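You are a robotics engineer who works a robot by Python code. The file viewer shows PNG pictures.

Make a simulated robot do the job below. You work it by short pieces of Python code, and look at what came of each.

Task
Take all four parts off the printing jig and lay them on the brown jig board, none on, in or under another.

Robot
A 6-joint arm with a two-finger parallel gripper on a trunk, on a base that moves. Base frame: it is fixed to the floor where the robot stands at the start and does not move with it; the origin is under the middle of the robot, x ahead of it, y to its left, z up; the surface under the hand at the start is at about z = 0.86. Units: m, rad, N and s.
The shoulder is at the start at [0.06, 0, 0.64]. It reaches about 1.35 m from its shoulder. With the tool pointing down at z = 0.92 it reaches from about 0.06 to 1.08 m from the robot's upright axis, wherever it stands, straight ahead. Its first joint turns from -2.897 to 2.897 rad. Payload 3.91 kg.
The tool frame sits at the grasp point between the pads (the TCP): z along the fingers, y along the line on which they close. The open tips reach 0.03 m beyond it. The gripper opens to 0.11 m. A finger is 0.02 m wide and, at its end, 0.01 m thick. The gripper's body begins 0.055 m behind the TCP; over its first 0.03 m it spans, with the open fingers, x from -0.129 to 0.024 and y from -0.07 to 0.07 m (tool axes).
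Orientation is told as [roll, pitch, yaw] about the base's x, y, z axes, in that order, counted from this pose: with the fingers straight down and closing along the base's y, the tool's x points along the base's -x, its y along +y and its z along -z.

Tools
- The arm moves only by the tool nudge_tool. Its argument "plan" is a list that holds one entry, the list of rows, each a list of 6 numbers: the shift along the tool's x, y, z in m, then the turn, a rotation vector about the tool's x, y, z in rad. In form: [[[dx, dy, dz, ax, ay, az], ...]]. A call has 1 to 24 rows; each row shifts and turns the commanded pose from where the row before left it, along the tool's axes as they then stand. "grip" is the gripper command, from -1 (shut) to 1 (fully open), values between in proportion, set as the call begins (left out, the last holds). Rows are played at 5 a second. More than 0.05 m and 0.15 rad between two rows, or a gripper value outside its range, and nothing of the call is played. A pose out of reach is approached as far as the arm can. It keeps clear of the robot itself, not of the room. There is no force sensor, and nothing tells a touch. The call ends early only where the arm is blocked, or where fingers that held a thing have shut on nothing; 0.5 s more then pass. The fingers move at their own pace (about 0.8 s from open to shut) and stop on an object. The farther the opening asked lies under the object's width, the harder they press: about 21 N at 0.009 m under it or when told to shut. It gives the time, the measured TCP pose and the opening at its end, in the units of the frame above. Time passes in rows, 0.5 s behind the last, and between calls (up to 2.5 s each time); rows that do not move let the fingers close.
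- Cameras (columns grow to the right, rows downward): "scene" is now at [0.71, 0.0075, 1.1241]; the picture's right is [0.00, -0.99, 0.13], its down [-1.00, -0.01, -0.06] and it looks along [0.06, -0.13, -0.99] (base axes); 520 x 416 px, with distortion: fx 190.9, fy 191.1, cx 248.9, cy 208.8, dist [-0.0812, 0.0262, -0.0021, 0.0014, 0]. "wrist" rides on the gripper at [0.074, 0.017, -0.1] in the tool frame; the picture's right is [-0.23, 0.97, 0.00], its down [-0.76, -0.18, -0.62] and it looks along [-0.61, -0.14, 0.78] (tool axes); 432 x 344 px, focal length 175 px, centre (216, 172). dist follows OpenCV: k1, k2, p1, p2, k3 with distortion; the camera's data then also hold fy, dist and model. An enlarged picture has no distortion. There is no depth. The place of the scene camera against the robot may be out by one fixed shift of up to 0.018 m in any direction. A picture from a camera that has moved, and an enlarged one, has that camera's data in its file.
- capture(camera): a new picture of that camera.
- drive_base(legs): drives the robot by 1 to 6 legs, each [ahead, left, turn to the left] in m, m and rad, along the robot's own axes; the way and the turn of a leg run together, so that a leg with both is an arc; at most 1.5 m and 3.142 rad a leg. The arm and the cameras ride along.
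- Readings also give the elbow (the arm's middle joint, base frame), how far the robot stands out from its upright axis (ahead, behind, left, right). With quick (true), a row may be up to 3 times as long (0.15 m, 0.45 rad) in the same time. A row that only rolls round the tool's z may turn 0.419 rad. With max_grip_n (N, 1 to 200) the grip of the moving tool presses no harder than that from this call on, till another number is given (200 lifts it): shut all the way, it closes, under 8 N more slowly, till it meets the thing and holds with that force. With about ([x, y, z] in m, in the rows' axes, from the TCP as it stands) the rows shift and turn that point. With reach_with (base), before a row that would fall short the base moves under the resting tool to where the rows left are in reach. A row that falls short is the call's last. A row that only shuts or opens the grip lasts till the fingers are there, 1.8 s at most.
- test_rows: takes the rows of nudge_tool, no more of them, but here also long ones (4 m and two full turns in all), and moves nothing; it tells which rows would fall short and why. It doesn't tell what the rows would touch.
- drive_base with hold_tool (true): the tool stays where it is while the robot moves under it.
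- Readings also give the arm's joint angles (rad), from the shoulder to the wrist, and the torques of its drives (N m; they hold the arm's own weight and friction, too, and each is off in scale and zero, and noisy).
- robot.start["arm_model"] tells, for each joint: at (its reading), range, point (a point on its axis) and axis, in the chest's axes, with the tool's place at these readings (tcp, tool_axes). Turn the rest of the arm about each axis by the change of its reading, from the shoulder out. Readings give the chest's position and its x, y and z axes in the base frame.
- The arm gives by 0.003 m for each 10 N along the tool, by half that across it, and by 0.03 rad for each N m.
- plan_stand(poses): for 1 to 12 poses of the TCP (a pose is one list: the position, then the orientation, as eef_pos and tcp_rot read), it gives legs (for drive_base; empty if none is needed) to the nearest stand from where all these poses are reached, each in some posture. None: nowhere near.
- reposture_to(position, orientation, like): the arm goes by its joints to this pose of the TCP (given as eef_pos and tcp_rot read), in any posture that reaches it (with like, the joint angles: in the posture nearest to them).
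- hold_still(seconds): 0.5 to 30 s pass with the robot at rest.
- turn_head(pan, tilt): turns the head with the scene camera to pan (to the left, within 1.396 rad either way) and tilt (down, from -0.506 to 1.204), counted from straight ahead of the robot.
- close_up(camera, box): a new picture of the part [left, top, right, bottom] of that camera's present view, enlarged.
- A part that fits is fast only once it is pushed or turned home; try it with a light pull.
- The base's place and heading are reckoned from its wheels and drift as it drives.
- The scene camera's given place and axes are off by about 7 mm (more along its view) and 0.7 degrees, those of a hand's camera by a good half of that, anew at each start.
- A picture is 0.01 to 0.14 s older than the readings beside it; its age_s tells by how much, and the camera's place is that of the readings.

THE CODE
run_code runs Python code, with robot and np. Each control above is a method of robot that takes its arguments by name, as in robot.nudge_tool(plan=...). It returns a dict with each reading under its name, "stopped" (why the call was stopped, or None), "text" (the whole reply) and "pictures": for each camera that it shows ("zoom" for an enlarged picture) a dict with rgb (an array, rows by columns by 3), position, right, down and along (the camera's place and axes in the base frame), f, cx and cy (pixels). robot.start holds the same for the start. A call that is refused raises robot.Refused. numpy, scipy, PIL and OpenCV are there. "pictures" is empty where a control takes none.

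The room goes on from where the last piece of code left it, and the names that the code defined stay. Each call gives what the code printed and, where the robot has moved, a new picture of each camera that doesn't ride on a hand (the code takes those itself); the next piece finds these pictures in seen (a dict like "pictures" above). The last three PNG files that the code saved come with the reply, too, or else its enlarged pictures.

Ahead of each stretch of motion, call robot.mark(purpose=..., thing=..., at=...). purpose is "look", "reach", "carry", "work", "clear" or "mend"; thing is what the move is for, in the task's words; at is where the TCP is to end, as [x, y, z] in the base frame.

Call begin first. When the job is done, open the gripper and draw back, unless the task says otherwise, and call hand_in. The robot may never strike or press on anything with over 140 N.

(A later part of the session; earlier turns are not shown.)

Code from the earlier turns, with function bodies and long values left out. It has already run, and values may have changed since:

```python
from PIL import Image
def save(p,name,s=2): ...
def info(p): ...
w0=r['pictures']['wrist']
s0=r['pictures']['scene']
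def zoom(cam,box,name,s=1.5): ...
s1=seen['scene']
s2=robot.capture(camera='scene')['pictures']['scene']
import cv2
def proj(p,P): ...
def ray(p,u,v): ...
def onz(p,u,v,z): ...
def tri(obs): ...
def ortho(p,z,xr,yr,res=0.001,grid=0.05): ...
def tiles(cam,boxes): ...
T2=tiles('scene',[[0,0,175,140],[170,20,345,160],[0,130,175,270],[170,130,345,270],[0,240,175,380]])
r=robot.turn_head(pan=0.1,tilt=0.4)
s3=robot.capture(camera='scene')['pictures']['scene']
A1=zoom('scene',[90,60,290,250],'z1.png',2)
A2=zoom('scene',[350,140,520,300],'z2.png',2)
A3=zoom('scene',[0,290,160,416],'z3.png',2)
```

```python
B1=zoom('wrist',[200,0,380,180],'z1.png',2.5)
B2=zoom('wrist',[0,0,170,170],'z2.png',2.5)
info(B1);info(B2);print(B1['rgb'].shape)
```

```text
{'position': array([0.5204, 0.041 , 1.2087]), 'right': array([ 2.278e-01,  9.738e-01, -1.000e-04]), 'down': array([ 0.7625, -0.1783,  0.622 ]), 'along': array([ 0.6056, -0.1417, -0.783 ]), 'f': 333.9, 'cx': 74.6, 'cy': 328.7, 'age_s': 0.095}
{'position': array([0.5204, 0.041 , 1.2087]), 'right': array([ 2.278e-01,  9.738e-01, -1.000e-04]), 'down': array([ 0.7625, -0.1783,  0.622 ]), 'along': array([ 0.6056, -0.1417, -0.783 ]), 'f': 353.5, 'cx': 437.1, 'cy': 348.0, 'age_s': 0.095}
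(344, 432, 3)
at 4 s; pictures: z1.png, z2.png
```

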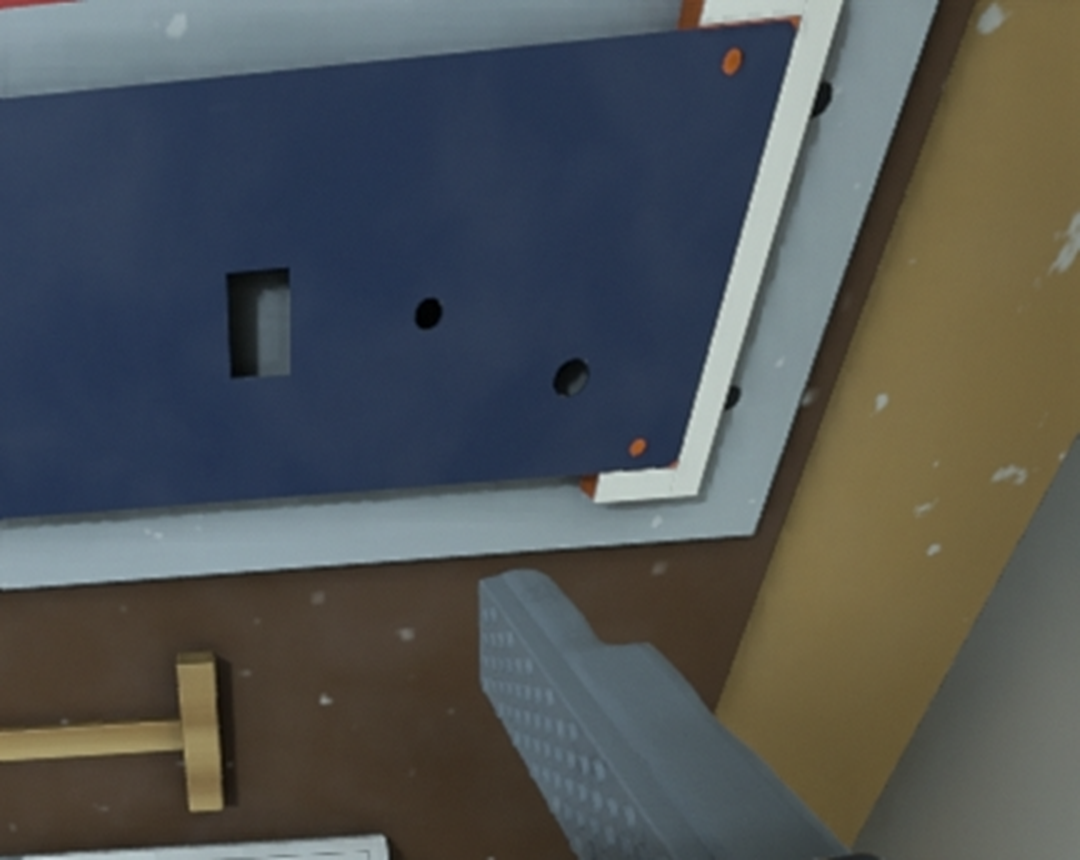

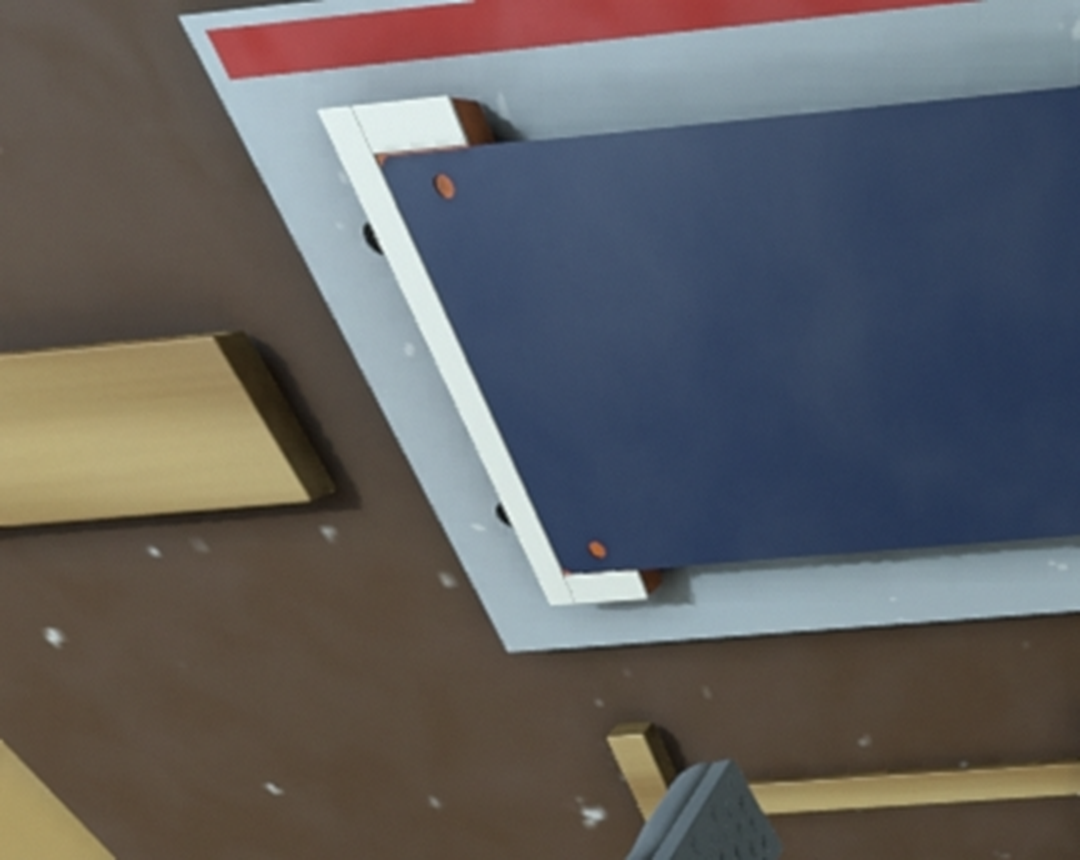

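```python
from scipy.spatial.transform import Rotation as Rot
from scipy.optimize import least_squares
PICS={'A1':(A1,2,'s','p3'),'A2':(A2,2,'s','p3'),'A3':(A3,2,'s','p3'),'s3':(s3,2,'s','p3'),'B1':(B1,2.5,'w','w0'),'B2':(B2,2.5,'w','w0'),'T':(T2[3],2,'s','p2'),'s0':(s0,2,'s','p0'),'s1':(s1,1,'s','p1'),'s2':(s2,2,'s','p2')}
OBS={
'hFL':{'A1':(338,379),'B1':(637,447),'s0':(116,580)},
'hNL':{'A1':(362,714),'B1':(732,61),'s0':(56,805)},
'hFR':{'A2':(631,287),'B2':(597,549),'T':(227,397),'s0':(722,639)},
'hNR':{'A2':(406,657),'B2':(444,186),'T':(201,788),'s0':(702,811)},
'big':{'A1':(444,488),'B1':(571,377),'s0':(165,635)},
'small':{'A1':(614,594),'B1':(428,313),'s0':(259,689)},
'cFL':{'A1':(776,574),'B1':(290,375)},'cFR':{'A1':(847,587),'B1':(231,378)},'cNL':{'A1':(761,672),'B1':(290,267)},'cNR':{'A1':(828,685),'B1':(226,273)},
'bFL':{'A1':(141,178),'B1':(755,535),'s0':(33,480)},
'bFR':{'A2':(969,132),'B2':(508,652),'T':(420,229),'s0':(790,573)},
'bNR':{'A2':(517,768),'B2':(180,17),'s2':(461,542)},
'nLFo':{'A1':(239,290),'B1':(697,495)},'nLFi':{'A1':(377,314),'B1':(595,502)},
'nRFo':{'A2':(805,226),'B2':(551,605),'T':(327,321)},'nRFi':{'A2':(624,196),'B2':(647,599),'T':(184,317)},
'nRNo':{'A2':(472,727),'B2':(319,110)},'nRNi':{'A2':(332,703),'B2':(450,97)},
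'kFL':{'A2':(971,427),'B2':(310,501),'T':(512,446)},'kNL':{'A2':(832,598),'B2':(214,335),'T':(493,599)},
'sa':{'A2':(910,247),'B2':(447,579),'T':(437,318)},'sb':{'A2':(999,354),'B2':(329,533),'T':(519,385)},
'sc':{'B2':(153,551),'T':(673,378)},'sd':{'B2':(53,636),'T':(801,298),'s0':(991,608)},'se':{'B2':(273,789),'T':(772,72),'s0':(948,502),'s1':(417,391)},
'sf':{'A1':(260,129),'B1':(659,568)},'sg':{'A1':(640,90),'B1':(406,634)},'sh':{'A1':(781,202),'B1':(318,597)},
'si':{'s3':(503,96),'B1':(325,700),'s0':(366,402),'s1':(36,375)},
'sj':{'B2':(592,816),'s0':(799,445),'s1':(340,353),'s2':(494,217)},
'fLfar':{'A3':(780,222),'B1':(483,688)},'fLnear':{'A3':(893,493),'B1':(480,580)},
}
KNOWN={'fLfar':([0.6036,0.0772,1.0771],0.0015),'fLnear':([0.5836,0.0772,1.0771],0.0015)}
PLANES={'panel':['hFL','hNL','hFR','hNR','big','small','cFL','cFR','cNL','cNR'],'base':['bFL','bFR','bNR'],'nest':['nLFo','nLFi','nRFo','nRFi','nRNo','nRNi'],'board':['sa','sb','sc','sd','se','sf','sg','sh','si','sj'],'block':['kFL','kNL']}
def corr(p,kind,c,dp=np.zeros(6)):
    R=np.stack([p['right'],p['down'],p['along']],1); U,_,Vt=np.linalg.svd(R); R=U@Vt
    if kind=='s': t,w,sh=c[0:3],c[3:6],c[6:9]
    else: t,w,sh=c[9:12],c[12:15],np.zeros(3)
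    q=dict(p); q['position']=p['position']+R@t+sh+dp[:3]; R2=Rot.from_rotvec(dp[3:]).as_matrix()@R@Rot.from_rotvec(w).as_matrix()
    q['right'],q['down'],q['along']=R2.T; return q
PO=0.0
def BA(verbose=True):
    names=list(OBS); poses=sorted({v[3] for v in PICS.values()}); pl=list(PLANES)
    X0=[]
    for n in names:
        X0.append(tri([(PICS[k][0],u/PICS[k][1],v/PICS[k][1]) for k,(u,v) in OBS[n].items()])[0] if n not in KNOWN else KNOWN[n][0])
    x0=np.concatenate([np.zeros(15),np.zeros(6*len(poses)),np.full(len(pl),0.89),np.ravel(X0)])
    def unpack(x):
        c=x[:15]; dp=x[15:15+6*len(poses)].reshape(-1,6); zs=x[15+6*len(poses):15+6*len(poses)+len(pl)]; X=x[15+6*len(poses)+len(pl):].reshape(-1,3); return c,dp,zs,X
    def res(x,lab=False):
        c,dp,zs,X=unpack(x); r=[];L=[]
        C={k:corr(v[0],v[2],c,dp[poses.index(v[3])]) for k,v in PICS.items()}
        for i,n in enumerate(names):
            for k,(u,v) in OBS[n].items():
                s=PICS[k][1]; sg=0.6 if n not in KNOWN else 2.5
                e=(proj(C[k],X[i])[0]-(np.array([u,v])/s-PO))/sg; r+=list(e); L+=[(n,k)]*2
            if n in KNOWN: r+=list((X[i]-KNOWN[n][0])/KNOWN[n][1]); L+=[(n,'known')]*3
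        for j,g in enumerate(pl):
            for n in PLANES[g]: r.append((X[names.index(n),2]-zs[j])/0.0003); L.append((n,'plane'))
        r+=list(c/np.array([.004,.004,.007,.008,.008,.008,.008,.008,.008,.0025,.0025,.004,.005,.005,.005]))
        r+=list((dp/np.array([.0003]*3+[.0012]*3)).ravel())
        return (np.array(r),L) if lab else np.array(r)
    sol=least_squares(res,x0,x_scale=0.01,loss='soft_l1',f_scale=2); c,dp,zs,X=unpack(sol.x)
    sd=np.sqrt(np.diag(np.linalg.inv(sol.jac.T@sol.jac))); cs,_,zsd,Xs=unpack(sd)
    r,L=res(sol.x,True)
    print('rms',np.sqrt(np.mean(r**2)),'bad',[(L[i],round(r[i],1)) for i in range(len(L)) if abs(r[i])>2.5])
    print('c',c.round(4),'\nsd',cs.round(4)); print(dict(zip(pl,zs.round(4))),zsd.round(4))
    if verbose:
        for n,x,s in zip(names,X,Xs): print(n,x.round(4),s.round(4))
    return c,dict(zip(poses,dp)),dict(zip(pl,zs)),dict(zip(names,X))
cal,DP,ZS,PT=BA()
for a,b in(('hFL','hNL'),('hFR','hNR'),('hFL','hFR'),('nRFo','nRNo'),('nRFo','nRFi'),('bFL','bFR'),('bFR','bNR'),('cFL','cFR'),('cFL','cNL')): print(a,b,np.linalg.norm(PT[a]-PT[b]).round(4))
```

```text
rms 5.111221092386301 bad [(('si', 's0'), np.float64(2.7)), (('si', 's1'), np.float64(68.8)), (('si', 's1'), np.float64(-35.6)), (('sj', 's1'), np.float64(10.7))]
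c [-0.0055  0.0215  0.009   0.0015  0.0044  0.0033  0.0116  0.0035 -0.0177
  0.0032 -0.001   0.0061  0.0048  0.0023 -0.0029] 
sd [0.0012 0.0027 0.0036 0.0021 0.0022 0.0022 0.0039 0.002  0.0039 0.0017
 0.0014 0.0038 0.0033 0.003  0.0022]
{'panel': np.float64(0.9048), 'base': np.float64(0.8901), 'nest': np.float64(0.9051), 'board': np.float64(0.879), 'block': np.float64(0.892)} [0.0052 0.0056 0.0052 0.0059 0.0056]
hFL [0.6308 0.1747 0.9047] [0.0017 0.0032 0.0052]
hNL [0.5353 0.1893 0.9048] [0.0021 0.0036 0.0052]
hFR [ 0.5826 -0.1404  0.9048] [0.0014 0.006  0.0052]
hNR [ 0.4872 -0.1257  0.905 ] [0.0033 0.0056 0.0052]
big [0.6038 0.1517 0.9048] [0.0013 0.0026 0.0052]
small [0.5757 0.1082 0.9048] [0.0014 0.0016 0.0052]
cFL [0.5827 0.064  0.9049] [0.0013 0.0012 0.0052]
cFR [0.5795 0.0452 0.9048] [0.0014 0.0014 0.0052]
cNL [0.5541 0.0683 0.9048] [0.0017 0.0012 0.0052]
cNR [0.5511 0.0495 0.9049] [0.0018 0.0013 0.0052]
bFL [0.6776 0.226  0.8901] [0.0027 0.0046 0.0056]
bFR [ 0.6121 -0.203   0.8902] [0.0015 0.0077 0.0056]
bNR [ 0.4405 -0.1772  0.8902] [0.0046 0.007  0.0056]
nLFo [0.6513 0.1957 0.9051] [0.0021 0.0037 0.0052]
nLFi [0.6458 0.1613 0.9051] [0.0019 0.0028 0.0052]
nRFo [ 0.5961 -0.1662  0.9052] [0.0014 0.0067 0.0052]
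nRFi [ 0.6014 -0.132   0.9051] [0.0014 0.0058 0.0052]
nRNo [ 0.4669 -0.1469  0.9051] [0.0039 0.0062 0.0052]
nRNi [ 0.4721 -0.1124  0.9053] [0.0037 0.0052 0.0052]
kFL [ 0.5486 -0.2326  0.8921] [0.002  0.0085 0.0056]
kNL [ 0.5017 -0.2258  0.892 ] [0.003  0.0083 0.0056]
sa [ 0.5855 -0.2164  0.879 ] [0.0015 0.0081 0.0059]
sb [ 0.5611 -0.2462  0.879 ] [0.0018 0.0089 0.0059]
sc [ 0.5521 -0.3135  0.879 ] [0.002  0.0108 0.0059]
sd [ 0.5709 -0.3797  0.8789] [0.0019 0.0127 0.0059]
se [ 0.6486 -0.3512  0.879 ] [0.0022 0.0119 0.0059]
sf [0.6896 0.199  0.879 ] [0.003  0.0039 0.0059]
sg [0.6957 0.0991 0.879 ] [0.0031 0.0015 0.0059]
sh [0.6715 0.0649 0.879 ] [0.0025 0.0012 0.0059]
si [0.7183 0.0625 0.8794] [0.0038 0.0013 0.0059]
sj [ 0.6939 -0.2243  0.8788] [0.0032 0.0084 0.0059]
fLfar [0.6026 0.0764 1.078 ] [0.0012 0.0011 0.0011]
fLnear [0.5838 0.077  1.0774] [0.0011 0.0011 0.0011]
hFL hNL 0.0967
hFR hNR 0.0965
hFL hFR 0.3187
nRFo nRNo 0.1306
nRFo nRFi 0.0346
bFL bFR 0.434
bFR bNR 0.1736
cFL cFR 0.019
cFL cNL 0.0289
at 4 s; pictures: none, as the robot has not moved
```

```python
r=robot.turn_head(pan=0.0,tilt=0.85); print(r['text'])
s4=robot.capture(camera='scene')['pictures']['scene']; info(s4); save(s4,'s4.png'); save(s1,'s1.png')
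```

```text
clock: 5.5
eef_pos: [0.5935, 0.0221, 1.1071]
tcp_rot: [0.001, 0.002, 0.0]
grip_width: 0.1102
joint angles: [-0.042, -0.098, 0.0, 1.607, 0.0, 1.632, 0.042]
joint torques: [0.4, -21.58, -0.61, -21.98, 0.1, -0.4, 0.27]
elbow: [0.0472, 0.0008, 1.2352]
robot x, y, heading: [-0.0024, -0.0025, 0.002]
stands out: [0.703, 0.305, 0.305, 0.305]
chest position: [0.0614, -0.0004, 0.6392]
chest axes: [[1.0, 0.0, -0.0025], [0.0, 1.0, -0.0001], [0.0025, 0.0001, 1.0]]
head pan, tilt: [0.07, 0.539]
cut short: leg 1
{'position': array([0.6405, 0.0305, 1.1253]), 'right': array([-2.000e-04, -9.976e-01, -6.980e-02]), 'down': array([-0.8574, -0.0358,  0.5133]), 'along': array([-0.5146,  0.06  , -0.8553]), 'f': 190.9, 'cx': 248.9, 'cy': 208.8, 'fy': 191.1, 'dist': array([-0.0812,  0.0262, -0.0021,  0.0014,  0.    ]), 'model': 'radial', 'age_s': 0.092}
at 5 s; pictures: scene, s4.png, s1.png
```

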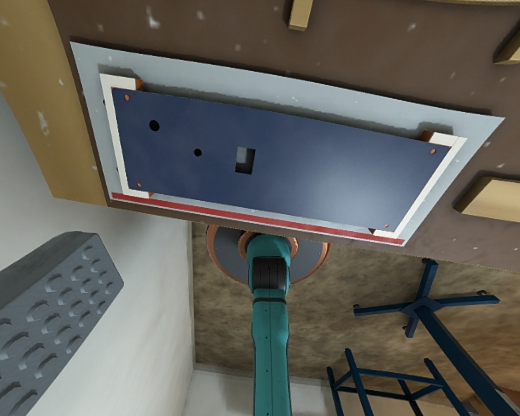

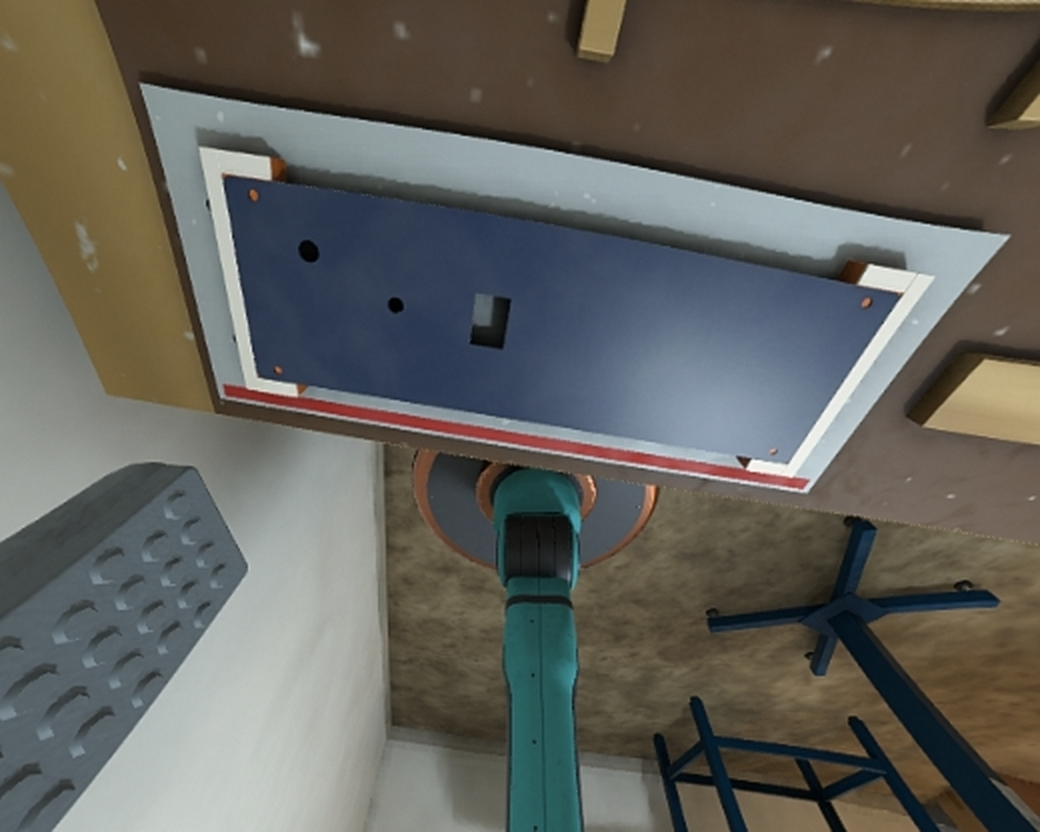

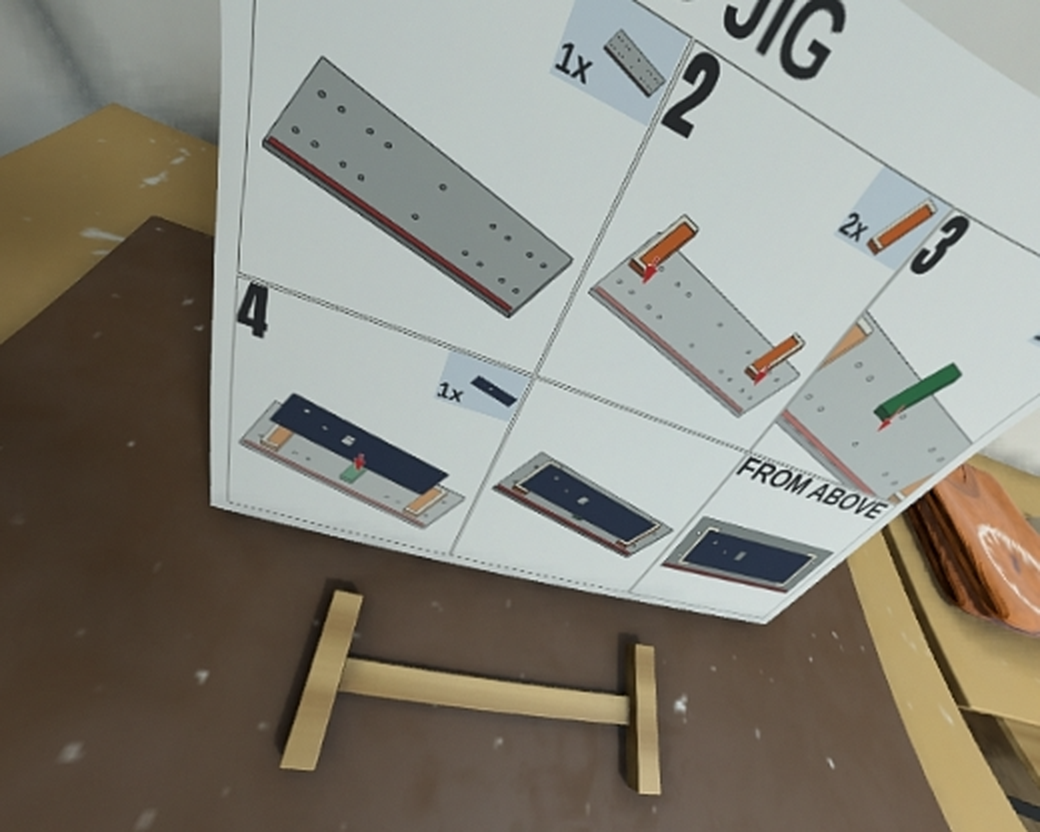

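```python
PICS['s1']=(s1,2,'s','p1'); PICS['s4']=(s4,2,'s','p4'); PICS['w0']=(w0,2,'w','w0')
OBS['si']['s1']=(202,676); OBS['sg']['s1']=(71,752); OBS['sj']['s1']=(681,704); OBS['se']['s1']=(838,783)
for n,uv in {'hFL':(253,195),'hNL':(278,370),'hFR':(867,302),'hNR':(774,452),'big':(309,251),'small':(396,305),'bFL':(139,83),'bFR':(1009,235),'bNR':(807,492),'nLFo':(199,147),'nRFo':(934,276),'fLfar':(193,467),'fLnear':(248,570),'sg':(402,31),'sh':(476,95)}.items(): OBS[n]['s4']=uv
OBS['HFL']={'s1':(335,590),'s0':(463,330),'B1':(223,809)}
OBS['HNL']={'s1':(279,768),'s0':(444,464),'B1':(214,663)}
OBS['HFR']={'s1':(654,646),'s0':(781,389),'s2':(474,150)}
OBS['HNR']={'s1':(661,794),'s0':(769,507),'s2':(462,275),'B2':(607,738)}
OBS['shL']={'s1':(211,505),'s0':(336,261),'B1':(385,837)}
OBS['shR']={'s1':(768,624),'s0':(915,379),'s2':(592,167)}
PLANES['H']=['HFL','HNL','HFR','HNR']
cal,DP,ZS,PT=BA()
def lens():
    for a,b in(('hFL','hNL'),('hFR','hNR'),('hFL','hFR'),('nRFo','nRNo'),('nRFo','nRFi'),('bFL','bFR'),('bFR','bNR'),('cFL','cFR'),('cFL','cNL')): print(a,b,np.linalg.norm(PT[a]-PT[b]).round(4))
lens()
F1=zoom('wrist',[260,105,330,165],'z1.png',2.5)
F2=zoom('wrist',[105,135,175,195],'z2.png',2.5)
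```

```text
rms 0.845789108675391 bad [(('se', 's1'), np.float64(-3.5)), (('se', 's1'), np.float64(-13.0))]
c [-0.0061  0.0062  0.009   0.0024 -0.0014  0.0078  0.0007 -0.     -0.011
  0.001   0.0002 -0.0011  0.0036  0.0015  0.0025] 
sd [0.001  0.0008 0.0027 0.002  0.0016 0.0012 0.0023 0.0017 0.0031 0.0014
 0.0013 0.003  0.003  0.0022 0.0017]
{'panel': np.float64(0.8943), 'base': np.float64(0.8783), 'nest': np.float64(0.8943), 'board': np.float64(0.866), 'block': np.float64(0.88), 'H': np.float64(0.8771)} [0.0043 0.0047 0.0043 0.0049 0.0047 0.0048]
hFL [0.6344 0.1813 0.8943] [0.0015 0.0027 0.0043]
hNL [0.5334 0.1973 0.8943] [0.0018 0.003  0.0043]
hFR [ 0.5818 -0.1515  0.8942] [0.0013 0.0049 0.0043]
hNR [ 0.4811 -0.1355  0.8944] [0.0027 0.0045 0.0043]
big [0.6057 0.1571 0.8943] [0.0012 0.0022 0.0043]
small [0.5756 0.111  0.8942] [0.0013 0.0015 0.0043]
cFL [0.5829 0.0641 0.8943] [0.0012 0.0011 0.0043]
cFR [0.5794 0.0443 0.8943] [0.0013 0.0012 0.0043]
cNL [0.5527 0.0689 0.8943] [0.0015 0.0011 0.0043]
cNR [0.5494 0.049  0.8944] [0.0015 0.0012 0.0043]
bFL [0.6845 0.2362 0.8784] [0.0023 0.0038 0.0047]
bFR [ 0.6125 -0.2179  0.8784] [0.0014 0.0063 0.0047]
bNR [ 0.4314 -0.1896  0.8783] [0.0037 0.0057 0.0047]
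nLFo [0.6564 0.2037 0.8943] [0.0018 0.0031 0.0043]
nLFi [0.6504 0.1672 0.8943] [0.0017 0.0024 0.0043]
nRFo [ 0.5958 -0.179   0.8943] [0.0013 0.0054 0.0043]
nRFi [ 0.6016 -0.143   0.8942] [0.0013 0.0047 0.0043]
nRNo [ 0.4594 -0.1579  0.8942] [0.0032 0.005  0.0043]
nRNi [ 0.465  -0.1216  0.8944] [0.003  0.0042 0.0043]
kFL [ 0.5452 -0.249   0.88  ] [0.0017 0.007  0.0047]
kNL [ 0.4957 -0.2415  0.8799] [0.0025 0.0068 0.0047]
sa [ 0.5843 -0.2324  0.866 ] [0.0013 0.0066 0.0049]
sb [ 0.5583 -0.2636  0.866 ] [0.0015 0.0073 0.0049]
sc [ 0.5485 -0.3345  0.866 ] [0.0017 0.0088 0.0049]
sd [ 0.5681 -0.4045  0.8659] [0.0016 0.0103 0.0049]
se [ 0.6502 -0.3754  0.8661] [0.0019 0.0097 0.0049]
sf [0.6973 0.2074 0.866 ] [0.0026 0.0032 0.0049]
sg [0.7031 0.1008 0.866 ] [0.0027 0.0014 0.0049]
sh [0.6771 0.0647 0.8659] [0.0022 0.0011 0.0049]
si [0.7282 0.0613 0.866 ] [0.0032 0.0012 0.0049]
sj [ 0.6987 -0.2411  0.8659] [0.0027 0.0068 0.0049]
fLfar [0.6034 0.0767 1.0774] [0.0011 0.0011 0.0011]
fLnear [0.5837 0.0773 1.0769] [0.0011 0.001  0.0011]
HFL [0.7715 0.0028 0.8771] [0.004  0.0019 0.0048]
HNL [0.6911 0.0149 0.8771] [0.0024 0.0016 0.0048]
HFR [ 0.738  -0.2159  0.8771] [0.0034 0.0063 0.0048]
HNR [ 0.6574 -0.2029  0.877 ] [0.0019 0.006  0.0048]
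shL [0.8149 0.0811 0.8701] [0.005  0.0014 0.0052]
shR [ 0.7484 -0.3477  0.8692] [0.0037 0.0099 0.0057]
hFL hNL 0.1023
hFR hNR 0.102
hFL hFR 0.337
nRFo nRNo 0.138
nRFo nRFi 0.0365
bFL bFR 0.4598
bFR bNR 0.1833
cFL cFR 0.0201
cFL cNL 0.0306
at 5 s; pictures: z1.png, z2.png
```

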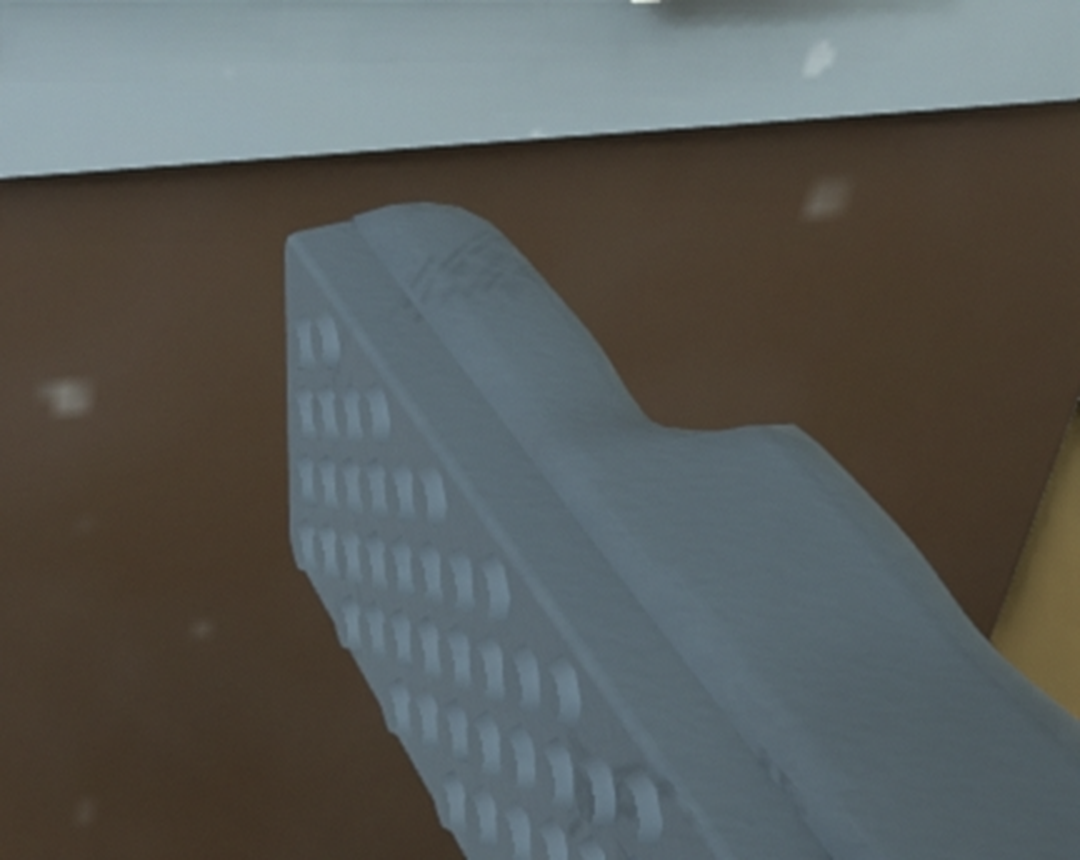

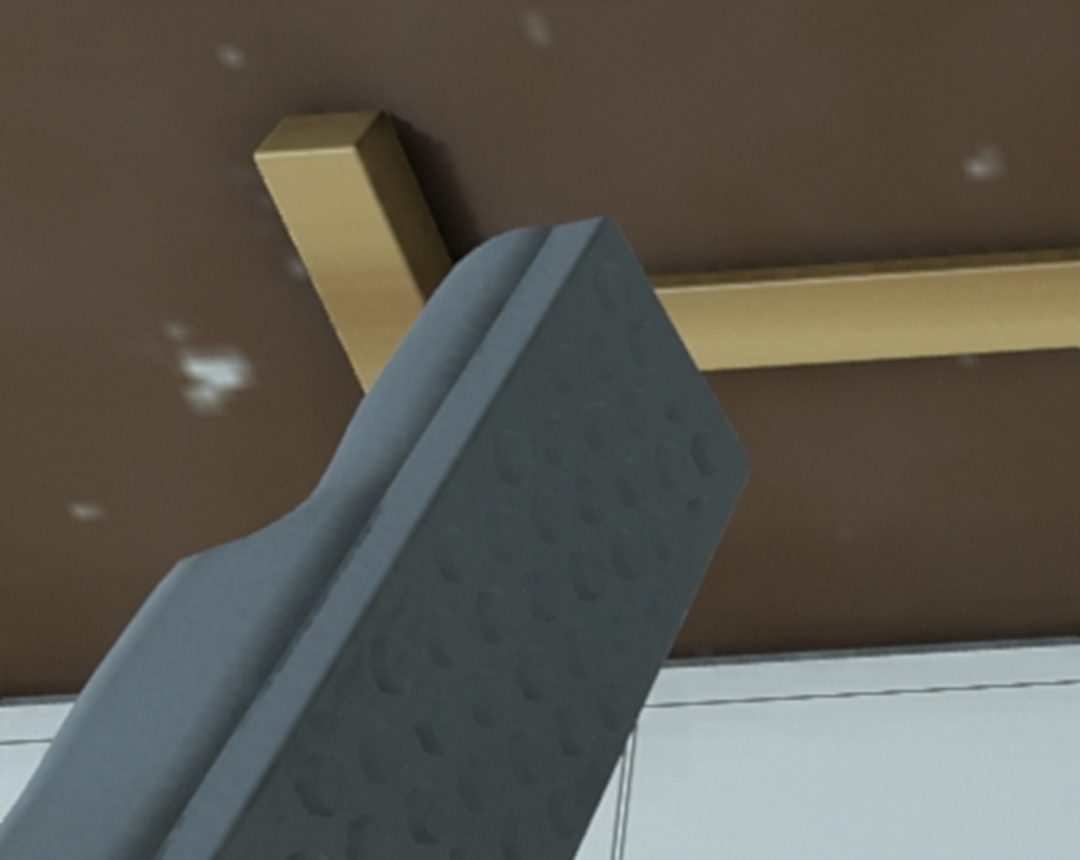

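```python
del OBS['se']['s1']
PICS['F1']=(F1,2.5,'w','w0b'); PICS['F2']=(F2,2.5,'w','w0b')
OBS['fLnear']['F1']=(284,234); OBS['fLfar']['F1']=(292,560); del OBS['fLnear']['B1'],OBS['fLfar']['B1']
OBS['fRnear']={'F2':(607,213)}; OBS['fRfar']={'F2':(754,465)}
KNOWN['fRfar']=([0.6036,-0.033,1.0771],0.0007); KNOWN['fRnear']=([0.5836,-0.033,1.0771],0.0007)
for k in('fLfar','fLnear'): KNOWN[k]=(KNOWN[k][0],0.0007)
OBS['sf']['F1']=(826,201); OBS['sg']['F1']=(67,397); OBS['HNR']['F2']=(254,154)
cal,DP,ZS,PT=BA(False); lens()
def setframe():
    global JO,JU,JV,JYAW
    d=(PT['hFL']-PT['hFR'])+(PT['hNL']-PT['hNR'])+(PT['bFL']-PT['bFR']); d[2]=0; JV=d/np.linalg.norm(d); JU=np.cross(JV,[0,0,1.]); JO=(PT['bFL']+PT['bNR'])/2; JO[2]=0; JYAW=np.arctan2(JU[1],JU[0]); print('frame',JO,JYAW)
setframe()
def J(u,v,z): return JO+u*JU+v*JV+np.array([0,0,z])
def toJ(P): return np.array([(P-JO)@JU,(P-JO)@JV,P[2]])
def C(k): v=PICS[k]; return corr(v[0],v[2],cal,DP[v[3]])
def Jcam(p):
    q=dict(p); M=np.stack([JU,JV,[0,0,1.]]); q['position']=M@(p['position']-JO)
    for k in('right','down','along'): q[k]=M@p[k]
    return q
def pz(k,u,v,z): s=PICS[k][1]; return toJ(onz(C(k),u/s,v/s,z)).round(4)
for n in PT: print(n,toJ(PT[n]).round(4))
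zp=ZS['panel']; zb=ZS['board']
print('panel far edge',pz('A1',700,408,zp),pz('A2',300,194,zp),pz('B1',300,497,zp),pz('B2',900,551,zp))
print('panel near edge',pz('A1',700,801,zp),pz('A2',150,636,zp),pz('B1',300,68,zp),pz('B2',800,113,zp))
print('board corners',pz('s3',236,482,zb),pz('T',803,716,zb),pz('s1',153,216,zb),'right edge',pz('s2',696,72,zb),'table',pz('T',903,683,zb),pz('s3',132,459,zb),pz('s1',114,103,zb))
print('block',pz('T',877,421,ZS['block']),pz('T',853,536,ZS['block']))
print('green',pz('s0',425,603,ZS['base']),pz('s0',470,606,ZS['base']))
ims=[ortho(Jcam(C(k)),zb,(-0.2,0.6),(-0.85,0.35)) for k in('s1','s2')]
for i,m in enumerate(ims): Image.fromarray(m).save(f'o{i}.png')
# finger profile on its near side face
for nm,k,pts in(('L','F1',[(284,234),(352,217),(420,203),(480,218),(560,298),(645,418),(720,432),(792,425),(900,530),(1000,655)]),('R','F2',[(607,213),(552,226),(505,235),(455,265),(370,390),(315,495),(180,562),(80,690)])):
    p=C(k)
    for u,v in pts:
        d=ray(p,u/2.5,v/2.5); P=p['position']+d*(0.5836-p['position'][0])/d[0]; print(nm,(abs(P[1]-0.0221)-0.0551).round(4),(P[2]-1.0771).round(4))
```

```text
rms 0.40615746656737267 bad []
c [-0.006   0.0062  0.0053  0.0028  0.0007  0.0073 -0.0022  0.0019 -0.0151
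  0.0028 -0.0009  0.0026  0.0026  0.0012  0.001 ] 
sd [0.001  0.0007 0.0011 0.0019 0.0015 0.0012 0.0012 0.0011 0.0012 0.0006
 0.0006 0.0011 0.0028 0.0019 0.0015]
{'panel': np.float64(0.8993), 'base': np.float64(0.8839), 'nest': np.float64(0.8994), 'board': np.float64(0.8718), 'block': np.float64(0.8855), 'H': np.float64(0.8836)} [0.0017 0.0019 0.0017 0.002  0.0019 0.002 ]
hFL hNL 0.0994
hFR hNR 0.0992
hFL hFR 0.3278
nRFo nRNo 0.1343
nRFo nRFi 0.0356
bFL bFR 0.4471
bFR bNR 0.1784
cFL cFR 0.0195
cFL cNL 0.0297
frame [0.55896802 0.02457345 0.        ] -0.15572299529293834
hFL [0.0495 0.1636 0.8993]
hNL [-0.0499  0.1636  0.8993]
hFR [ 0.0495 -0.1642  0.8993]
hNR [-0.0497 -0.1641  0.8994]
big [0.0256 0.1359 0.8993]
small [0.0037 0.0872 0.8993]
cFL [0.0178 0.0432 0.8993]
cFR [0.0175 0.0237 0.8993]
cNL [-0.0119  0.0432  0.8993]
cNR [-0.0121  0.0237  0.8994]
bFL [0.0893 0.2236 0.8839]
bFR [ 0.0891 -0.2234  0.8839]
bNR [-0.0893 -0.2236  0.8839]
nLFo [0.0672 0.1883 0.8993]
nLFi [0.067  0.1524 0.8993]
nRFo [ 0.0671 -0.1885  0.8994]
nRFi [ 0.0672 -0.153   0.8993]
nRNo [-0.0671 -0.1889  0.8993]
nRNi [-0.0672 -0.1531  0.8995]
kFL [ 0.0291 -0.2636  0.8856]
kNL [-0.0196 -0.2638  0.8854]
sa [ 0.0642 -0.2417  0.8719]
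sb [ 0.044  -0.2757  0.8719]
sc [ 0.0454 -0.3455  0.8719]
sd [ 0.0748 -0.41    0.8718]
se [ 0.1498 -0.3694  0.8719]
sf [0.1059 0.198  0.8719]
sg [0.1276 0.0967 0.8719]
sh [0.1082 0.0581 0.8718]
si [0.1577 0.0626 0.8719]
sj [ 0.1752 -0.2328  0.8718]
fLfar [0.0358 0.0587 1.0775]
fLnear [0.0165 0.0562 1.0769]
HFL [0.208  0.0129 0.8836]
HNL [0.1291 0.0124 0.8836]
HFR [ 0.2089 -0.2019  0.8836]
HNR [ 0.1295 -0.2014  0.8836]
shL [0.2381 0.0946 0.8759]
shR [ 0.2381 -0.3245  0.8777]
fRnear [ 0.0334 -0.0533  1.0773]
fRfar [ 0.0528 -0.0501  1.077 ]
panel far edge [0.0575 0.0686 0.8993] [ 0.057  -0.0922  0.8993] [0.0574 0.047  0.8993] [ 0.0577 -0.0603  0.8993]
panel near edge [-0.0592  0.0559  0.8993] [-0.0574 -0.1027  0.8993] [-0.0573  0.0459  0.8993] [-0.0573 -0.0627  0.8993]
board corners [-0.1137  0.2404  0.8718] [-0.1121 -0.4713  0.8718] [0.4395 0.2413 0.8718] right edge [ 0.3754 -0.4666  0.8718] table [-0.1126 -0.5547  0.8718] [-0.1131  0.3359  0.8718] [0.5519 0.3348 0.8718]
block [ 0.029  -0.4565  0.8855] [-0.02   -0.4572  0.8855]
green [0.0505 0.0108 0.8839] [ 0.0514 -0.0146  0.8839]
L 0.0 0.0003
L 0.0037 0.0
L 0.0071 0.0001
L 0.0092 0.0033
L 0.0096 0.0136
L 0.0088 0.0262
L 0.0111 0.0286
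L 0.0138 0.0292
L 0.0141 0.0387
L 0.0134 0.0482
R 0.0002 0.0004
R 0.0037 0.0005
R 0.0068 0.0004
R 0.0091 0.0029
R 0.0091 0.0158
R 0.008 0.0256
R 0.0139 0.0295
R 0.0144 0.0391
at 5 s; pictures: o0.png, o1.png
```

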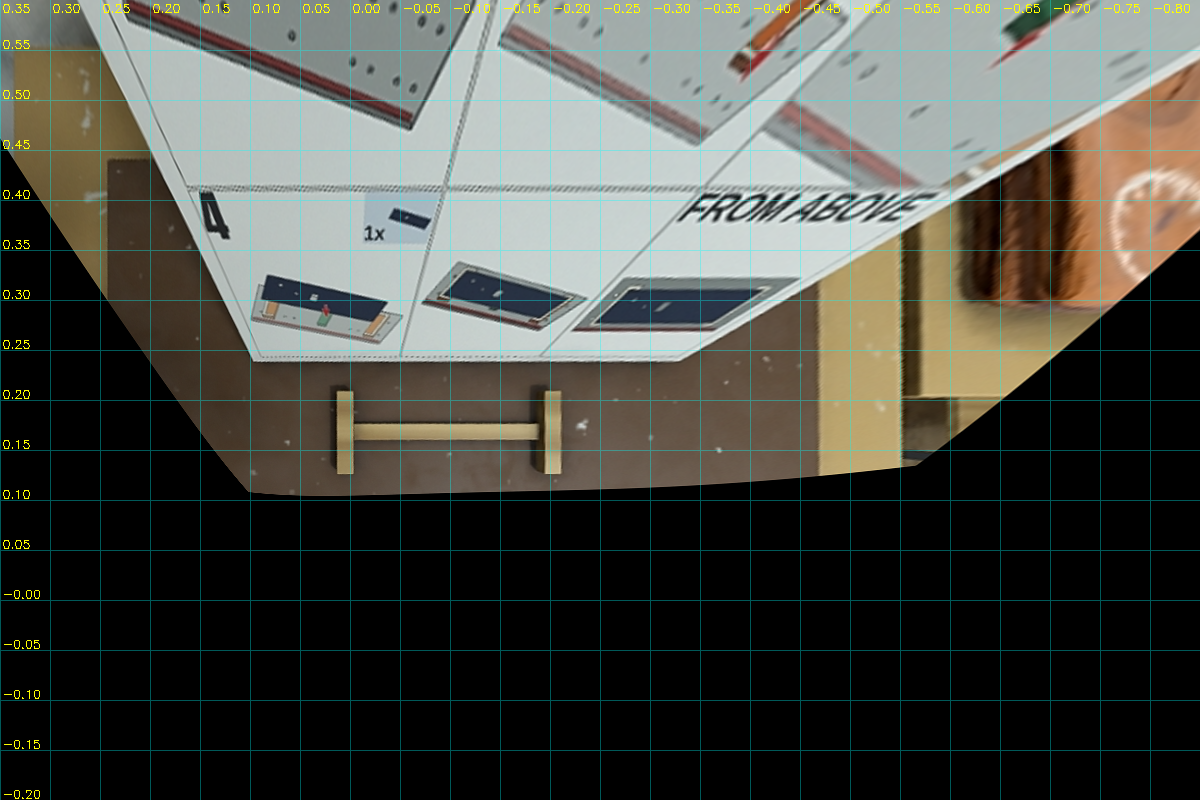

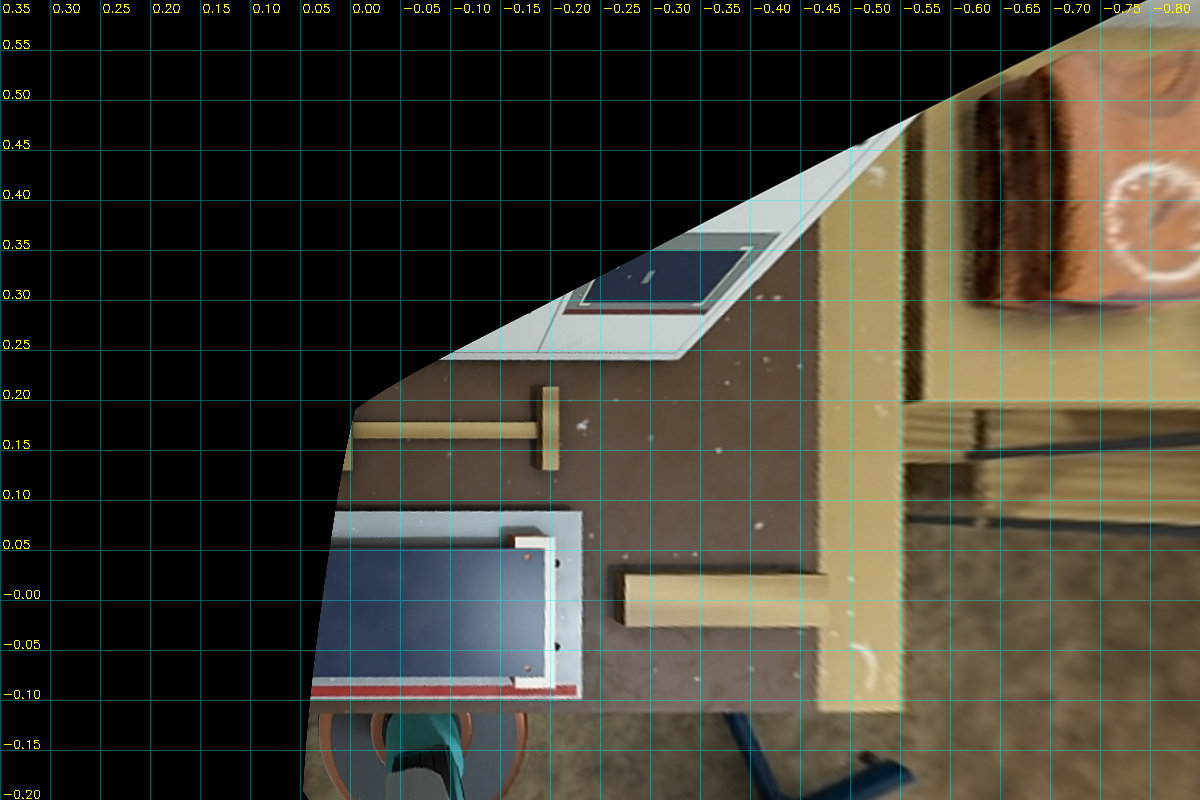

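```python
AM=robot.start['arm_model']; q0=np.array(AM['at']); RNG=np.array(AM['range']); ACT=[0,1,3,4,5,6]
CH=np.array(robot.start['chest position']); CA=np.array(robot.start['chest axes']).T
def fk(q,base=(0,0,0),pts=False):
    R=np.eye(3);t=np.zeros(3);P=[]
    for i in ACT:
        a=np.array(AM['axis'][i]);a=a/np.linalg.norm(a);p=np.array(AM['point'][i]);P.append(R@p+t)
        Ri=Rot.from_rotvec(a*(q[i]-q0[i])).as_matrix(); t=t+R@(p-Ri@p); R=R@Ri
    Rb=Rot.from_euler('z',base[2]).as_matrix(); tb=np.array([base[0],base[1],0])
    W=lambda x:Rb@(CH+CA@x)+tb
    if pts: return [W(x) for x in P]
    return W(R@np.array(AM['tcp'])+t),Rb@CA@R@np.array(AM['tool_axes']).T
def ik(P,R,q,base):
    def f(x):
        qq=q.copy();qq[ACT]=x;p,r=fk(qq,base);return np.r_[p-P,0.3*Rot.from_matrix(r@R.T).as_rotvec()]
    s=least_squares(f,q[ACT],method='lm');qq=q.copy();qq[ACT]=s.x;return qq,np.linalg.norm(s.fun)
RD=np.diag([-1.,1,-1])
def rpy2R(r): return Rot.from_euler('xyz',r).as_matrix()@RD
def R2rpy(R): return Rot.from_matrix(R@RD).as_euler('xyz')
def side(az,th,s):
    # fingers point along azimuth az (jig axes), th below level; s=+1: tool y up
    a=JYAW+np.radians(az);th=np.radians(th);h=np.array([np.cos(a),np.sin(a),0]);up=np.array([0,0,1.])
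    z=h*np.cos(th)-up*np.sin(th);y=s*(h*np.sin(th)+up*np.cos(th));return np.stack([np.cross(y,z),y,z],1)
def down(az=0): return rpy2R([0,0,JYAW+np.radians(az)])
def interp(P0,R0,P1,R1,n):
    w=Rot.from_matrix(R0.T@R1).as_rotvec()
    return [(P0+(P1-P0)*k/n,R0@Rot.from_rotvec(w*k/n).as_matrix()) for k in range(1,n+1)]
for uv in[(740,700),(880,775),(1035,690),(730,797),(890,700)]: print('floor thing',onz(C('s3'),uv[0]/2,uv[1]/2,0.08).round(2))
for uv in[(660,737),(695,700),(855,720)]: print('rack',onz(C('s4'),uv[0]/2,uv[1]/2,0.0).round(2))
for uv in[(385,460),(388,740),(620,765)]: print('wall',onz(C('s4'),uv[0]/2,uv[1]/2,0.0).round(2))
for base in[(-0.15,0,0),(-0.12,-0.15,0),(-0.1,-0.25,0)]:
  for s in(1,-1):
    for gv in(0.03,):
        q=q0.copy();P,R=fk(q,base);print('base',base,'s',s)
        W=[(J(-0.13,gv,0.935),side(0,12,s)),(J(-0.058,gv,0.921),side(0,12,s)),(J(-0.03,gv-0.03,1.06),side(0,40,s)),(J(0.04,-0.33,1.08),side(50,40,s)),(J(0.225-gv,-0.43,0.945),side(90,40,s)),(J(0.225-gv,-0.47,0.93),side(90,55,s)),(J(0,-0.17,0.98),down(0))]
        for P1,R1 in W:
            mx=0;mb=9;e=0
            for p_,r_ in interp(P,R,P1,R1,20):
                qn,e_=ik(p_,r_,q,base);mx=max(mx,abs(qn-q).max());q=qn;mb=min(mb,abs(q[5]));e=max(e,e_)
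            P,R=P1,R1;print('  ',q[ACT].round(2),'step',round(mx,2),'minbend',round(mb,2),'OUT' if((q<RNG[:,0]-1e-6)|(q>RNG[:,1]+1e-6)).any() else '',round(e,4))
```

```text
floor thing [-1.04 -0.87  0.08]
floor thing [-1.47 -1.56  0.08]
floor thing [-0.79 -1.78  0.08]
floor thing [-1.83 -1.02  0.08]
floor thing [-0.96 -1.42  0.08]
rack [-2.65 -1.03  0.  ]
rack [-2.05 -1.1   0.  ]
rack [-2.2  -2.14  0.  ]
wall [-0.23  0.54  0.  ]
wall [-3.12  1.03  0.  ]
wall [-3.27 -0.85  0.  ]
base (-0.15, 0, 0) s 1
   [-0.31 -0.33  2.44 -2.11  0.54  3.85] step 0.93 minbend 0.11 OUT 0.0
   [-0.23 -0.2   2.36 -2.3   0.52  4.03] step 0.01 minbend 0.52 OUT 0.0
   [-0.12 -0.21  1.94 -0.37  0.6   2.06] step 0.15 minbend 0.31  0.0
   [0.67 0.11 1.56 0.88 1.36 0.04] step 0.18 minbend 0.55  0.0
   [ 0.66  0.67  0.99  0.78  1.89 -0.41] step 0.04 minbend 1.39  0.0
   [ 0.66  0.67  0.95  0.54  1.81 -0.45] step 0.01 minbend 1.81  0.0
   [ 0.23  0.08  1.66  0.    1.41 -0.07] step 0.06 minbend 1.41  0.0
base (-0.15, 0, 0) s -1
   [-0.31 -0.33  2.44 -2.11  0.54  0.71] step 0.22 minbend 0.54  0.0
   [-0.23 -0.2   2.36 -2.3   0.52  0.89] step 0.01 minbend 0.52  0.0
   [-0.12 -0.21  1.94 -0.37  0.6  -1.08] step 0.15 minbend 0.31  0.0
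   [ 0.67  0.11  1.56  0.88  1.36 -3.1 ] step 0.18 minbend 0.55 OUT 0.0
   [ 0.66  0.67  0.99  0.78  1.89 -3.55] step 0.04 minbend 1.39 OUT 0.0
   [ 0.66  0.67  0.95  0.54  1.81 -3.59] step 0.01 minbend 1.81 OUT 0.0
   [ 0.23  0.08  1.66  0.    1.41 -0.07] step 0.2 minbend 1.16  0.0
base (-0.12, -0.15, 0) s 1
   [-0.71 -0.24  2.37 -1.78  0.87  3.7 ] step 0.48 minbend 0.34 OUT 0.0
   [-0.59 -0.14  2.31 -1.91  0.78  3.79] step 0.01 minbend 0.78 OUT 0.0
   [-0.44 -0.19  1.92 -0.67  0.76  2.51] step 0.07 minbend 0.62  0.0
   [ 0.49 -0.07  1.77  0.87  1.21  0.14] step 0.18 minbend 0.56  0.0
   [ 0.54  0.45  1.35  0.8   1.71 -0.42] step 0.04 minbend 1.24  0.0
   [ 0.54  0.44  1.32  0.56  1.63 -0.43] step 0.01 minbend 1.63  0.0
   [-0.01 -0.    1.74  0.    1.4   0.17] step 0.04 minbend 1.38  0.0
base (-0.12, -0.15, 0) s -1
   [-0.71 -0.24  2.37 -1.78  0.87  0.55] step 0.12 minbend 0.86  0.0
   [-0.59 -0.14  2.31 -1.91  0.78  0.65] step 0.01 minbend 0.78  0.0
   [-0.44 -0.19  1.92 -0.67  0.76 -0.63] step 0.07 minbend 0.62  0.0
   [ 0.49 -0.07  1.76  0.87  1.21 -3.  ] step 0.18 minbend 0.56  0.0
   [ 0.54  0.45  1.35  0.8   1.71 -3.57] step 0.04 minbend 1.24 OUT 0.0
   [ 0.54  0.44  1.32  0.56  1.63 -3.57] step 0.01 minbend 1.63 OUT 0.0
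   [-0.01 -0.    1.74  0.    1.4   0.17] step 0.22 minbend 1.08  0.0
base (-0.1, -0.25, 0) s 1
   [-0.91 -0.14  2.28 -1.66  1.03  3.68] step 0.39 minbend 0.45 OUT 0.0
   [-0.78 -0.06  2.23 -1.77  0.93  3.74] step 0.01 minbend 0.93 OUT 0.0
   [-0.63 -0.13  1.87 -0.78  0.88  2.71] step 0.06 minbend 0.8  0.0
   [ 0.33 -0.17  1.86  0.84  1.09  0.26] step 0.18 minbend 0.57  0.0
   [ 0.45  0.33  1.52  0.82  1.6  -0.4 ] step 0.05 minbend 1.12  0.0
   [ 0.45  0.33  1.49  0.58  1.53 -0.38] step 0.01 minbend 1.53  0.0
   [-0.18 -0.02  1.76  0.    1.4   0.34] step 0.05 minbend 1.35  0.0
base (-0.1, -0.25, 0) s -1
   [-0.91 -0.14  2.28 -1.66  1.03  0.54] step 0.1 minbend 1.02  0.0
   [-0.78 -0.06  2.23 -1.77  0.93  0.6 ] step 0.01 minbend 0.93  0.0
   [-0.63 -0.13  1.87 -0.78  0.88 -0.43] step 0.06 minbend 0.8  0.0
   [ 0.33 -0.17  1.86  0.84  1.09 -2.88] step 0.18 minbend 0.57  0.0
   [ 0.45  0.33  1.52  0.82  1.6  -3.54] step 0.05 minbend 1.12 OUT 0.0
   [ 0.45  0.33  1.49  0.58  1.53 -3.52] step 0.01 minbend 1.53 OUT 0.0
   [-0.18 -0.02  1.76  0.    1.4   0.34] step 0.23 minbend 1.03  0.0
at 5 s; pictures: none, as the robot has not moved
```

```python
base=(-0.11,-0.04,0); gv=0.03
def desc(P,R):
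    z=R[:,2];return toJ(P).round(3),'az %.0f pitch %.0f roll %.0f'%(np.degrees(np.arctan2(z[1],z[0])-JYAW),np.degrees(np.arcsin(-z[2])),np.degrees(np.arcsin(R[2,0])))
qa,e=ik(J(-0.14,gv,0.98),side(0,12,1),np.array([-0.3,-0.3,0,2.4,1.0,-0.5,0.7]),base);print(qa.round(2),e)
qb,e=ik(J(-0.11,gv,0.921),side(0,12,1),qa,base);print(qb.round(2),e)
qc,e=ik(J(-0.058,gv,0.921),side(0,12,1),qb,base);print(qc.round(2),e)
qd,e=ik(J(-0.058,gv,1.01),side(0,12,1),qc,base);print(qd.round(2),e)
qe,e=ik(J(0.0,-0.45,1.05),side(80,40,1),np.array([0.6,0.3,0,1.3,0.8,1.7,-0.3]),base);print(qe.round(2),e)
qf,e=ik(J(0.195,-0.43,0.945),side(90,40,1),qe,base);print(qf.round(2),e)
for a,b in((q0,qa),(qd,qe)):
    for t in np.linspace(0,1,11): print(*desc(*fk(a+(b-a)*t,base)))
    print()
# neighbouring things on the right
for a,b in[((960,707),(703,270)),((982,619),(782,241))]:
    X,e=tri([(C('s1'),a[0]/2,a[1]/2),(C('s2'),b[0]/2,b[1]/2)]);print(toJ(X),e)
# sheet lean: its left edge lies in the plane v=const
p=Jcam(C('s1'))
for uv in[(211,505),(215,270),(223,5)]:
    d=ray(p,uv[0]/2,uv[1]/2);print('sheet',(p['position']+d*(0.0946-p['position'][1])/d[1]).round(3))
```

```text
[-0.49 -0.43  0.    2.41  1.37 -0.64  0.4 ] 6.179028569746527e-16
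[-0.44 -0.33  0.    2.46  1.13 -0.65  0.67] 5.128173051243399e-16
[-0.36 -0.25  0.    2.4   1.02 -0.6   0.75] 3.1838758827044487e-16
[-0.36 -0.32  0.    2.28  1.31 -0.52  0.42] 2.8947537267511195e-16
[ 0.82  0.21  0.    1.49  0.78  1.85 -0.43] 2.4929860207671093e-16
[ 0.65  0.55  0.    1.19  0.77  1.83 -0.46] 3.785237153921623e-16
code15:4: RuntimeWarning: invalid value encountered in arcsin
  z=R[:,2];return toJ(P).round(3),'az %.0f pitch %.0f roll %.0f'%(np.degrees(np.arctan2(z[1],z[0])-JYAW),np.degrees(np.arcsin(-z[2])),np.degrees(np.arcsin(R[2,0])))
[-0.071 -0.054  1.11 ] az 6 pitch nan roll -0
[-6.300e-02  1.000e-03  1.089e+00] az 51 pitch 77 roll -10
[-0.06   0.052  1.077] az 52 pitch 64 roll -18
[-0.061  0.095  1.072] az 51 pitch 52 roll -24
[-0.064  0.126  1.071] az 49 pitch 41 roll -27
[-0.069  0.143  1.07 ] az 45 pitch 31 roll -26
[-0.075  0.146  1.067] az 39 pitch 23 roll -22
[-0.083  0.134  1.057] az 31 pitch 17 roll -17
[-0.095  0.109  1.039] az 22 pitch 13 roll -11
[-0.114  0.074  1.013] az 11 pitch 11 roll -5
[-0.14  0.03  0.98] az 0 pitch 12 roll -0

[-0.058  0.03   1.01 ] az 0 pitch 12 roll -0
[-0.01   0.026  1.02 ] az 7 pitch 15 roll -4
[0.033 0.01  1.027] az 13 pitch 18 roll -7
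[ 0.068 -0.017  1.031] az 20 pitch 22 roll -10
[ 0.094 -0.055  1.033] az 26 pitch 26 roll -12
[ 0.11  -0.103  1.034] az 34 pitch 30 roll -13
[ 0.114 -0.161  1.034] az 41 pitch 34 roll -13
[ 0.106 -0.227  1.034] az 50 pitch 38 roll -11
[ 0.083 -0.299  1.036] az 59 pitch 40 roll -8
[ 0.048 -0.374  1.041] az 70 pitch 41 roll -4
[-0.   -0.45  1.05] az 80 pitch 40 roll 0

[ 0.20393108 -0.61144356  0.8499    ] [0.0034 0.0034]
[ 0.28269234 -0.72368631  0.8797    ] [0.0306 0.0306]
sheet [0.238 0.095 0.876]
sheet [0.307 0.095 0.994]
sheet [0.348 0.095 1.065]
at 5 s; pictures: none, as the robot has not moved
```

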